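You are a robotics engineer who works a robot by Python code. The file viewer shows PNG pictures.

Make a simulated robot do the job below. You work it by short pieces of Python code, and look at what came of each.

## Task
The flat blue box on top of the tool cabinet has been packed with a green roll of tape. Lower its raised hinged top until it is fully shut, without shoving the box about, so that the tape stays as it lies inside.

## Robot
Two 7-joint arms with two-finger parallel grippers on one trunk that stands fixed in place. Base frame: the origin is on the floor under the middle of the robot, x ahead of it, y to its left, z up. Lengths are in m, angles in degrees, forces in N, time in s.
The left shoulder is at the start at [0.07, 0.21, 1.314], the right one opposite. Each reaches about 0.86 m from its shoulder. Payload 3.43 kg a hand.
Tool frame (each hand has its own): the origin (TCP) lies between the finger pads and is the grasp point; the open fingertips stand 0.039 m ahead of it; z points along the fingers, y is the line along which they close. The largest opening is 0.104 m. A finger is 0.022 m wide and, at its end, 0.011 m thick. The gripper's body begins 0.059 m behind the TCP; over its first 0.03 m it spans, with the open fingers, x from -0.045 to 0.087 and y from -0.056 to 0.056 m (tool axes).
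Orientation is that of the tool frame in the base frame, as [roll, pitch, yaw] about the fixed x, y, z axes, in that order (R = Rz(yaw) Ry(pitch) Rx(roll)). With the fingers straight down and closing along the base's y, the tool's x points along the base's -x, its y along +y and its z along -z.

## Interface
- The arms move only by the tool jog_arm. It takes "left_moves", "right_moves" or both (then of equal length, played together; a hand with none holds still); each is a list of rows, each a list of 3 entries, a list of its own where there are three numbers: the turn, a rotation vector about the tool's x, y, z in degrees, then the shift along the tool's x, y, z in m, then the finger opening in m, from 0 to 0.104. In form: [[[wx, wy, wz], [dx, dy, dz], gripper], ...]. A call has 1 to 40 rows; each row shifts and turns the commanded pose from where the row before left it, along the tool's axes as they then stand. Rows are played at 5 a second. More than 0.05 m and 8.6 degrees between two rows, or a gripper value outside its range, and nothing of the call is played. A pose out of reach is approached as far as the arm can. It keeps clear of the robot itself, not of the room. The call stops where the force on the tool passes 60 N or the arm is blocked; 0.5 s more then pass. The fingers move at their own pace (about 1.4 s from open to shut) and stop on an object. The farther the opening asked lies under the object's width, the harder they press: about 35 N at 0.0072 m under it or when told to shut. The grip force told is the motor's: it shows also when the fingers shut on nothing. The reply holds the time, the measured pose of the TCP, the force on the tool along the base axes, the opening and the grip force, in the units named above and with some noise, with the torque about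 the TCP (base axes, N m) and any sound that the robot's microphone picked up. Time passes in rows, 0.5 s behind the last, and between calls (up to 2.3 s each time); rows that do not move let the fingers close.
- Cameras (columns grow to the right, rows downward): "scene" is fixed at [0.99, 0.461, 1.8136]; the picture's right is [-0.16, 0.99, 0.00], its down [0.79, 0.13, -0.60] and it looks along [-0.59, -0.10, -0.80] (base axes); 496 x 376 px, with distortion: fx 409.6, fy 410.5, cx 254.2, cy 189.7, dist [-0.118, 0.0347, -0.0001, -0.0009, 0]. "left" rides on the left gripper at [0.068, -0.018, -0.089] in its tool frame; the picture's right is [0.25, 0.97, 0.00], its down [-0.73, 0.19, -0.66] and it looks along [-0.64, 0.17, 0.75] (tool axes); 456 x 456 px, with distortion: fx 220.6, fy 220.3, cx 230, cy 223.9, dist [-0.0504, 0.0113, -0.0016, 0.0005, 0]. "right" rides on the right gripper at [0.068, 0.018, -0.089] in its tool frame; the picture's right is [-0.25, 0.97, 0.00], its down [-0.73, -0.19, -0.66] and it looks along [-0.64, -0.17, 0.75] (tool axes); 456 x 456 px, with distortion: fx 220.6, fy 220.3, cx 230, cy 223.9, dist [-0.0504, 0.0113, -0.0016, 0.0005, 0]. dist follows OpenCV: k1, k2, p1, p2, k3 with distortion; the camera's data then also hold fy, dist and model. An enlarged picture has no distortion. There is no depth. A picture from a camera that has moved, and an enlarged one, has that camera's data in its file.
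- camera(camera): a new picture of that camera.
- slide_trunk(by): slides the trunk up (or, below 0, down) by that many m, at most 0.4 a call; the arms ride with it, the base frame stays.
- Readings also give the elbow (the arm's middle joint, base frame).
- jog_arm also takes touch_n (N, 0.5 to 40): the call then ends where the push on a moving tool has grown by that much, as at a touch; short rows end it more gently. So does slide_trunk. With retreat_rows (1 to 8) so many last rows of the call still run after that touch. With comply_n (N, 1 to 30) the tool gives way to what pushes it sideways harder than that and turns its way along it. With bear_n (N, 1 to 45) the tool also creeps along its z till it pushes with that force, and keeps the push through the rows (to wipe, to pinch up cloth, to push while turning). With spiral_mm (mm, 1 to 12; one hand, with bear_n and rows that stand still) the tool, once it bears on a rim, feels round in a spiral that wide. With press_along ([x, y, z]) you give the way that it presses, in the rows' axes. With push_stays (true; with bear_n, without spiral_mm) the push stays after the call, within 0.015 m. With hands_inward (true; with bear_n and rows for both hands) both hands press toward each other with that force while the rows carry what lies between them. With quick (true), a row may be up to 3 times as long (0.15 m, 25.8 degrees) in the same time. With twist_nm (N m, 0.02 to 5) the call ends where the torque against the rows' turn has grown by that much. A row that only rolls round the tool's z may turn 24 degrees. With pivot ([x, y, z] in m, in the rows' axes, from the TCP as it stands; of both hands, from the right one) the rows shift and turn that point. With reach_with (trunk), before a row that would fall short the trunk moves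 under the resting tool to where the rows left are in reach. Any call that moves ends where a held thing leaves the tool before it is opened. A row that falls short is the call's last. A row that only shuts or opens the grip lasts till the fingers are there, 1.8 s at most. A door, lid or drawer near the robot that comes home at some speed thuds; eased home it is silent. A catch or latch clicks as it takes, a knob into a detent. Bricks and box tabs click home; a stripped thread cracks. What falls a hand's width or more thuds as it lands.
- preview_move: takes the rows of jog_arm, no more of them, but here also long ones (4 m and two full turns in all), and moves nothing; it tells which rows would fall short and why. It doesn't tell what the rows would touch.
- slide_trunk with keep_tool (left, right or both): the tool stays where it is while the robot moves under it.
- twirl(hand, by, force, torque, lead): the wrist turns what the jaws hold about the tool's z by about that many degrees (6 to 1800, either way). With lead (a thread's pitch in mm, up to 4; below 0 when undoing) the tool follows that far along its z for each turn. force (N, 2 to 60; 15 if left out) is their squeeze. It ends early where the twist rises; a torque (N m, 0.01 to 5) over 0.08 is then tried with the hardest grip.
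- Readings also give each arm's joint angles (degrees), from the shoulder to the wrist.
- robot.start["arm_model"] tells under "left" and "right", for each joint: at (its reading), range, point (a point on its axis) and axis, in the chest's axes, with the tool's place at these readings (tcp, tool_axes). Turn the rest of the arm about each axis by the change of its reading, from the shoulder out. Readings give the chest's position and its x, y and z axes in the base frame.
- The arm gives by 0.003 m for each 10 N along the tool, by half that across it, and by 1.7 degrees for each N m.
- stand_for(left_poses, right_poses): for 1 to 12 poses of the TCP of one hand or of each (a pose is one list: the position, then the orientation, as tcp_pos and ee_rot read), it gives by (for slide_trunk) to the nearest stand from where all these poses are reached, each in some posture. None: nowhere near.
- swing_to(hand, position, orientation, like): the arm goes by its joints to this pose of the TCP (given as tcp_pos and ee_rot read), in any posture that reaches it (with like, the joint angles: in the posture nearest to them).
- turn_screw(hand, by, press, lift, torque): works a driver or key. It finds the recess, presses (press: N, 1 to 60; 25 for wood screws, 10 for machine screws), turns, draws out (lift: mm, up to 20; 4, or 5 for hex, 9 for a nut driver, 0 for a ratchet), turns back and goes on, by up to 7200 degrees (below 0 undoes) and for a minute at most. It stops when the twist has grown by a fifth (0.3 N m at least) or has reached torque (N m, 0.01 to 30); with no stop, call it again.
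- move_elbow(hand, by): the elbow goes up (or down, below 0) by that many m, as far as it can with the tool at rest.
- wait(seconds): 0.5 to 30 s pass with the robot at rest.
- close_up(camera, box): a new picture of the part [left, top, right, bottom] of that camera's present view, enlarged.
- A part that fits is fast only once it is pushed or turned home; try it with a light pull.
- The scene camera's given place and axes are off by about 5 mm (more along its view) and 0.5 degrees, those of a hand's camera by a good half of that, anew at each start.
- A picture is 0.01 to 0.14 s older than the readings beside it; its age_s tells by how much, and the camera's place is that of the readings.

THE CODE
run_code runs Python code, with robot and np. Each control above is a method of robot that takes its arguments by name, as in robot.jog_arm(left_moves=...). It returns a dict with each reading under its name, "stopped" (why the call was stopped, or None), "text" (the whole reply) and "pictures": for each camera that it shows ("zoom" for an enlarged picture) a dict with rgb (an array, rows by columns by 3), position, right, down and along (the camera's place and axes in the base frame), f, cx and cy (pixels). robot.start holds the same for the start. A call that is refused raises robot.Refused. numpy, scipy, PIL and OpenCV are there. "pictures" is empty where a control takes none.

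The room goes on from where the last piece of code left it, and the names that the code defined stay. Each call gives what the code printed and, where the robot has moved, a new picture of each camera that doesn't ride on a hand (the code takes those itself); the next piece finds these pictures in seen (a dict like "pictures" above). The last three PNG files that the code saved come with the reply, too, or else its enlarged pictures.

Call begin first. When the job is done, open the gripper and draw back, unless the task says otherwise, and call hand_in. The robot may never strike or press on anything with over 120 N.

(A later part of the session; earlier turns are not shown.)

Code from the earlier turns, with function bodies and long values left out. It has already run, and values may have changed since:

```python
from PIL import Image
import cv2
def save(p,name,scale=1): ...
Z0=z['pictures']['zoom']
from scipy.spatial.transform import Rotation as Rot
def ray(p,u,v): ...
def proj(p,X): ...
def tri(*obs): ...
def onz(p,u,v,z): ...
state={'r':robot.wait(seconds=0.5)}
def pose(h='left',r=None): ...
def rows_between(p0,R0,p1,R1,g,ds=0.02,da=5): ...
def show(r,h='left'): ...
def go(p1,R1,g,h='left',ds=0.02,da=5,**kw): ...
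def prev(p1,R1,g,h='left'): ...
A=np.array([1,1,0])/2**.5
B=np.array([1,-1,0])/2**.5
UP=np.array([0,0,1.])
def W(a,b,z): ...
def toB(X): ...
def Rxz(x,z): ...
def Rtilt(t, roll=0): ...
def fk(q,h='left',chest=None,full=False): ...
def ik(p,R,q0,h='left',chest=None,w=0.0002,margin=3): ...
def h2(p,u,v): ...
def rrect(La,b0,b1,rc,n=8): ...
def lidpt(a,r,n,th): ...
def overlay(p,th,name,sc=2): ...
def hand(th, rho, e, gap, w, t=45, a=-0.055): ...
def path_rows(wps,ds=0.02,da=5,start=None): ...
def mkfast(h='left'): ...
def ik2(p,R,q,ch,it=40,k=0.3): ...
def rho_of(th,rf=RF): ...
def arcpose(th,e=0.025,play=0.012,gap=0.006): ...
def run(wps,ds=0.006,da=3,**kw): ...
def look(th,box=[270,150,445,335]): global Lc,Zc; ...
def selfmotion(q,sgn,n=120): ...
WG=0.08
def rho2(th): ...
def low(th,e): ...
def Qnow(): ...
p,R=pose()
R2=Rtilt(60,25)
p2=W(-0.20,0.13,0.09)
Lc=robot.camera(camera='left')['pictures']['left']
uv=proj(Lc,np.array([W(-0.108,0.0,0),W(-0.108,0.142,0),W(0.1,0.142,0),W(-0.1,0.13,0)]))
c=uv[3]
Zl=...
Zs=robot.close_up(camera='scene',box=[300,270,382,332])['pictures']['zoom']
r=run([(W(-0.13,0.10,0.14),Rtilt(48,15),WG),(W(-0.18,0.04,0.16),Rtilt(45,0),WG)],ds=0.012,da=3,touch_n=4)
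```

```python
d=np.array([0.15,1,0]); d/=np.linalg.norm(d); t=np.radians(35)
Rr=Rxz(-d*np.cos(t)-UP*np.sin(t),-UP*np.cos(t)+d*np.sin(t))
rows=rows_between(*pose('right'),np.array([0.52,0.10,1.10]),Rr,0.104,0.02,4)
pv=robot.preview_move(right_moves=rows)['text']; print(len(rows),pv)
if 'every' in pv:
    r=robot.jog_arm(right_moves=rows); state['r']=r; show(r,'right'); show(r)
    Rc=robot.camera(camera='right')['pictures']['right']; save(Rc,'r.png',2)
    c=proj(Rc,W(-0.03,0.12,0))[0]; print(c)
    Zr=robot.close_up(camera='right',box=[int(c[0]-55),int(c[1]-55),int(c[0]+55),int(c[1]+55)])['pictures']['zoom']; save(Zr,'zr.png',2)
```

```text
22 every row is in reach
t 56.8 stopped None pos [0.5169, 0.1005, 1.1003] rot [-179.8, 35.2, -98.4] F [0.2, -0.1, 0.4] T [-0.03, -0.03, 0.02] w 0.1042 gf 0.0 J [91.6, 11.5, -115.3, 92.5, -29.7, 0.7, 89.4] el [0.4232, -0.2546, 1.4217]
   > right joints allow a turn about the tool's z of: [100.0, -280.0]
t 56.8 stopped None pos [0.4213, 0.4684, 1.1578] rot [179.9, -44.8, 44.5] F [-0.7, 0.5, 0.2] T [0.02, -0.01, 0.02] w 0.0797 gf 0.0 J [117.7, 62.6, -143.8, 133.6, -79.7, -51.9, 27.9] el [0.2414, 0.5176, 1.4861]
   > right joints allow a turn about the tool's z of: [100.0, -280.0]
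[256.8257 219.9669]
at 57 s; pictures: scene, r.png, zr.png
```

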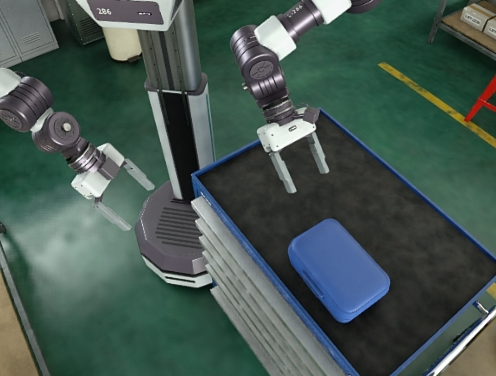

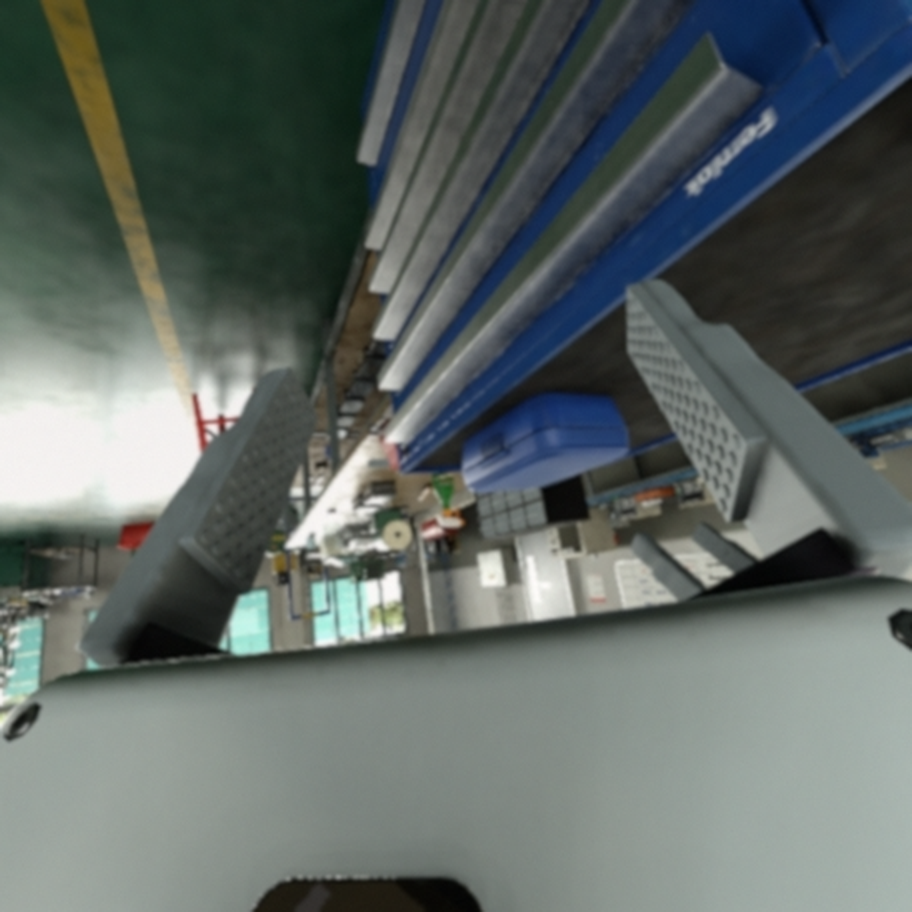

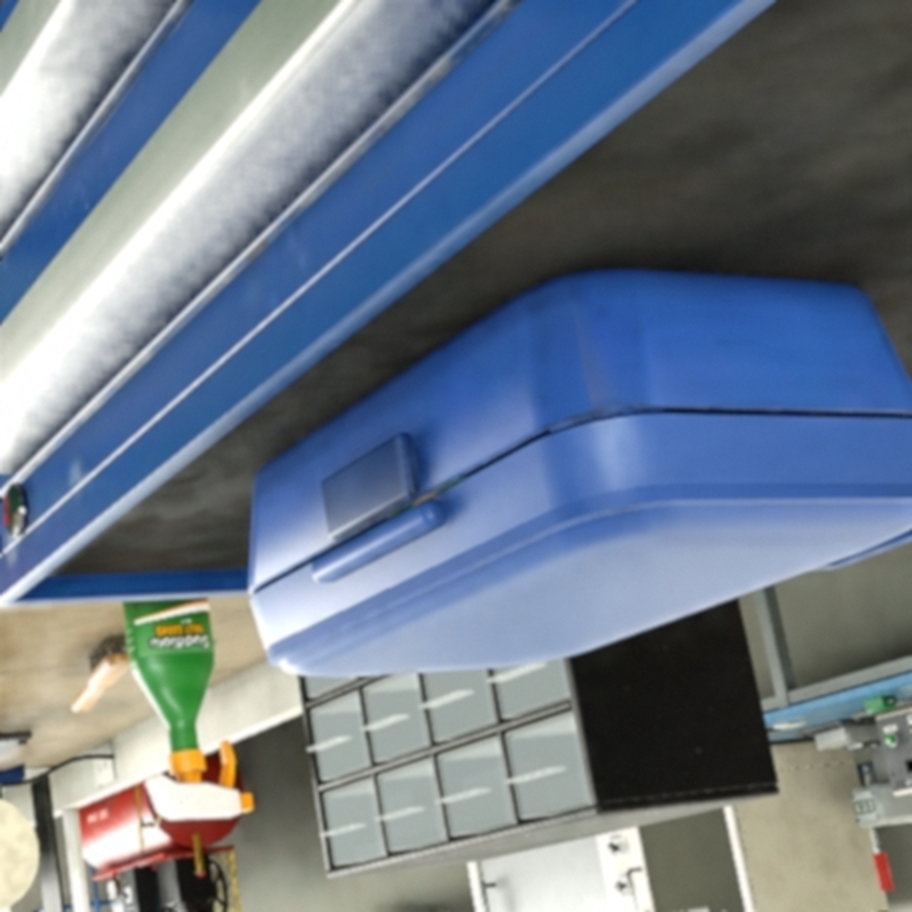

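```python
Za=robot.close_up(camera='right',box=[244,178,320,254])['pictures']['zoom']
Image.fromarray(Za['rgb'][::-1,::-1]).resize((1368,1368),Image.LANCZOS).crop((0,300,1368,1100)).save('za.png')
print(Za['f'],Za['position'],np.linalg.norm(Za['position']-W(-0.1,0.13,0)),np.linalg.norm(Za['position']-W(-0.1,0.01,0)))
g=Za['rgb'][:,:,2].astype(float)
for a,b in [(-0.108,0.03),(-0.108,0.05),(-0.108,0.07),(-0.108,0.09),(-0.108,0.11),(-0.07,0.141),(-0.055,0.141)]:
    u,v=proj(Za,W(a,b,0))[0]; u=int(u);v=int(v)
    col=g[v-25:v+25,u]; k=col.argmin()+v-25
    print(a,b,u,k,g[k-6:k+7,u].astype(int))
```

```text
1309.2 [ 0.4831 -0.0041  1.1327] 0.48729214844891594 0.5660896726347817
-0.108 0.03 372 199 [175 174 174 174 172 173 171 172 173 176 176 176 177]
-0.108 0.05 333 211 [179 178 180 178 175 174 169 159 139 105  82  86 112]
-0.108 0.07 293 211 [182 182 182 180 177 175 169 144 101  60  59  93 133]
-0.108 0.09 251 210 [180 180 180 179 174 163 146 122  86  54  56  88 133]
-0.108 0.11 208 210 [179 178 177 170 162 151 144 134 117 103  93 104 142]
-0.07 0.141 83 196 [168 170 169 171 172 173 172 173 174 173 174 175 175]
-0.055 0.141 63 220 [169 169 168 167 166 166 165 165 166 166 165 170 169]
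at 57 s; pictures: za.png
```

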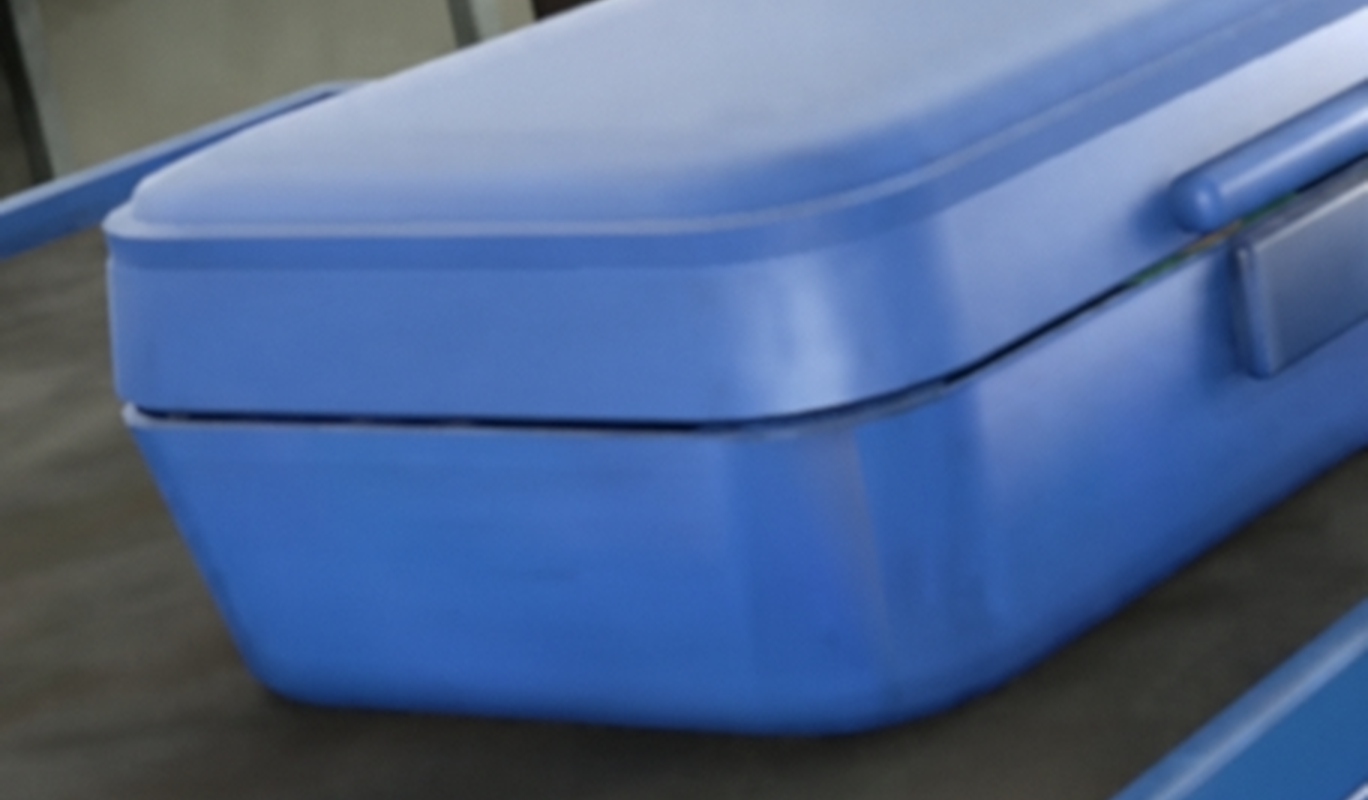

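```python
p,R=pose(); run([(p+0.06*UP,R,0.104)],ds=0.012)
p,R=pose('right'); go(p+np.array([0,-0.03,0.1]),R,0.104,h='right')
Z1=robot.close_up(camera='scene',box=[270,165,445,335])['pictures']['zoom']
bl=(Z0['rgb'].astype(float)*.5+Z1['rgb']*.5).astype(np.uint8)
Image.fromarray(np.hstack([Z1['rgb'],bl])).resize((1488,562),Image.LANCZOS).save('cmp.png')
```

```text
6 every row is in reach
t 58.4 stopped None pos [0.423, 0.4666, 1.2167] rot [179.8, -44.8, 45.2] F [-0.5, 0.7, -0.1] T [-0.01, -0.02, 0.02] w 0.1036 gf 0.0 J [131.5, 62.1, -145.7, 138.0, -85.2, -41.4, 29.6] el [0.2234, 0.5149, 1.5254]
   > left joints allow a turn about the tool's z of: [200.0, -140.0]
t 60.0 stopped None pos [0.5165, 0.0688, 1.1971] rot [-179.8, 35.2, -98.4] F [0.6, -0.6, 0.8] T [-0.01, 0.01, -0.03] w 0.1042 gf 0.2 J [101.8, 18.4, -109.2, 100.9, -37.3, 6.2, 94.8] el [0.4106, -0.2947, 1.4863]
   > right joints allow a turn about the tool's z of: [80.0, -280.0]
at 60 s; pictures: scene, cmp.png
```

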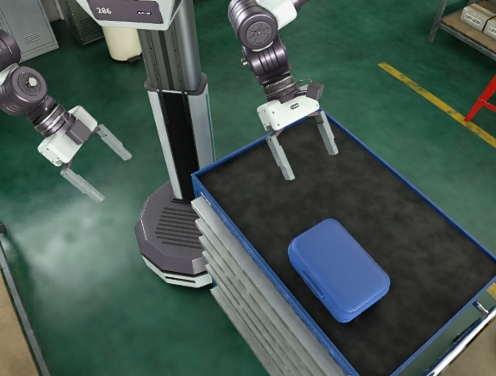

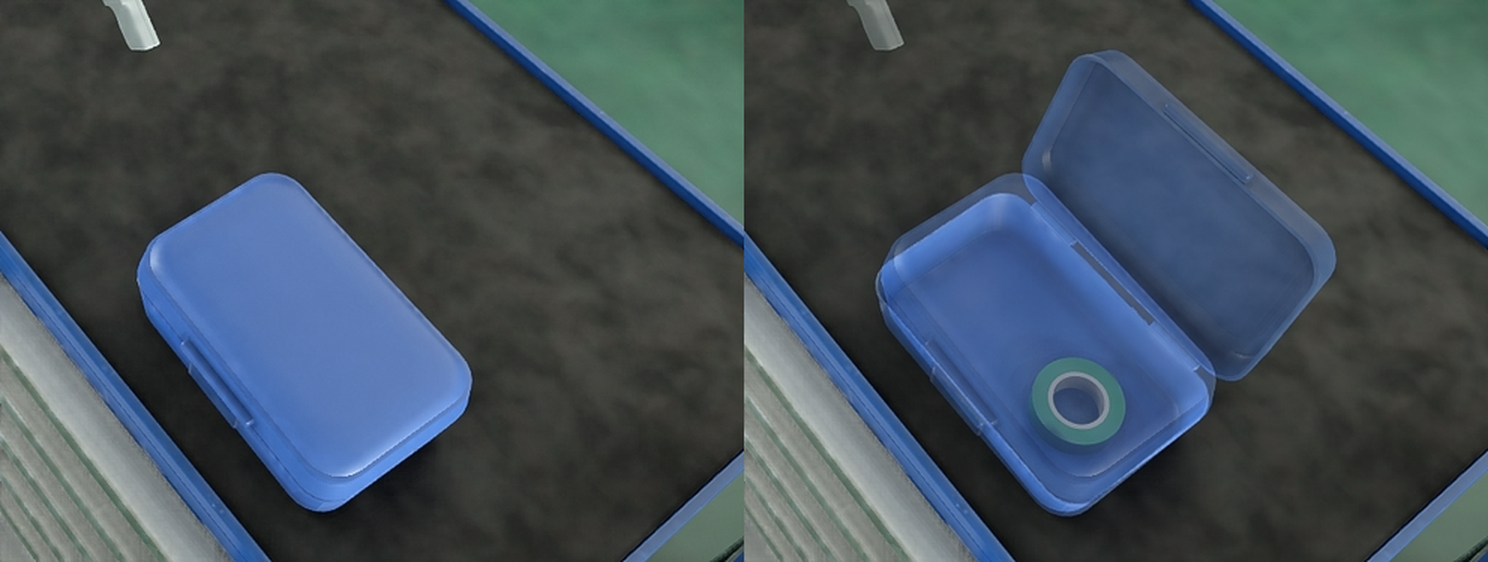

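```python
def crop(p,b,s=6): return np.array(Image.fromarray(p['rgb']).crop(b).resize(((b[2]-b[0])*s,(b[3]-b[1])*s),Image.LANCZOS))
b=(105,230,235,355)
Image.fromarray(np.hstack([crop(Z0,b),crop(Z1,b)])).save('cmp.png')
def blue(p):
    x=p['rgb'].astype(int); m=((x[:,:,2]-x[:,:,0])>35).astype(np.uint8)
    n,lab=cv2.connectedComponents(m); return lab==lab[230,180]
for p in (Z0,Z1):
    m=blue(p); vv,uu=np.nonzero(m); k=vv.argmax()
    print('bottom',uu[vv==vv.max()].mean(),vv.max(),'left',uu.min(),vv[uu==uu.min()].mean(),[int(np.nonzero(m[v])[0].min()) for v in (225,240,300,315)])
```

```text
bottom 215.0 344 left 87 189.5 [101, 113, 165, 177]
bottom 214.0 341 left 91 182.5 [108, 120, 168, 180]
at 60 s; pictures: cmp.png
```

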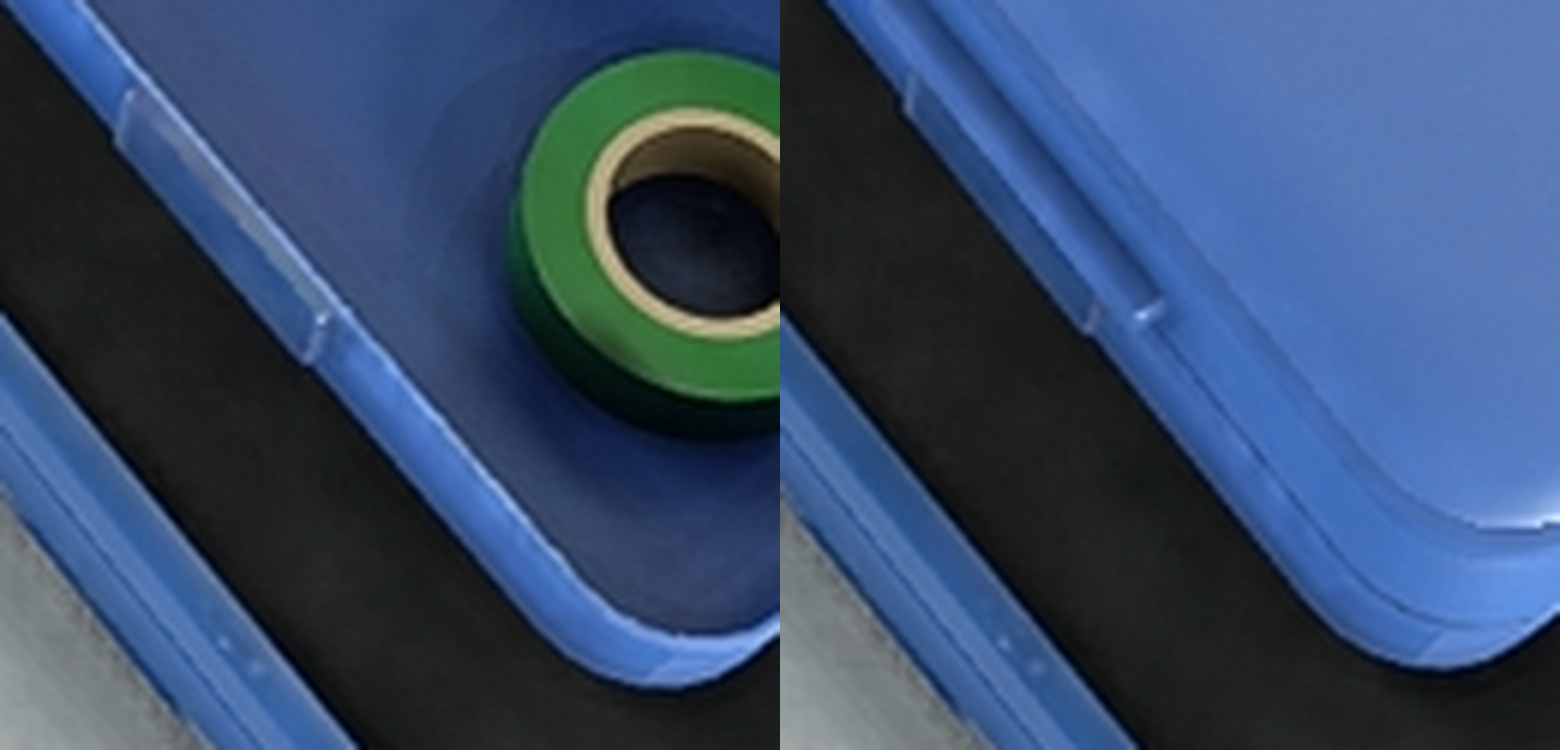

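Request:
hand_in()

```text
Handed in.
```

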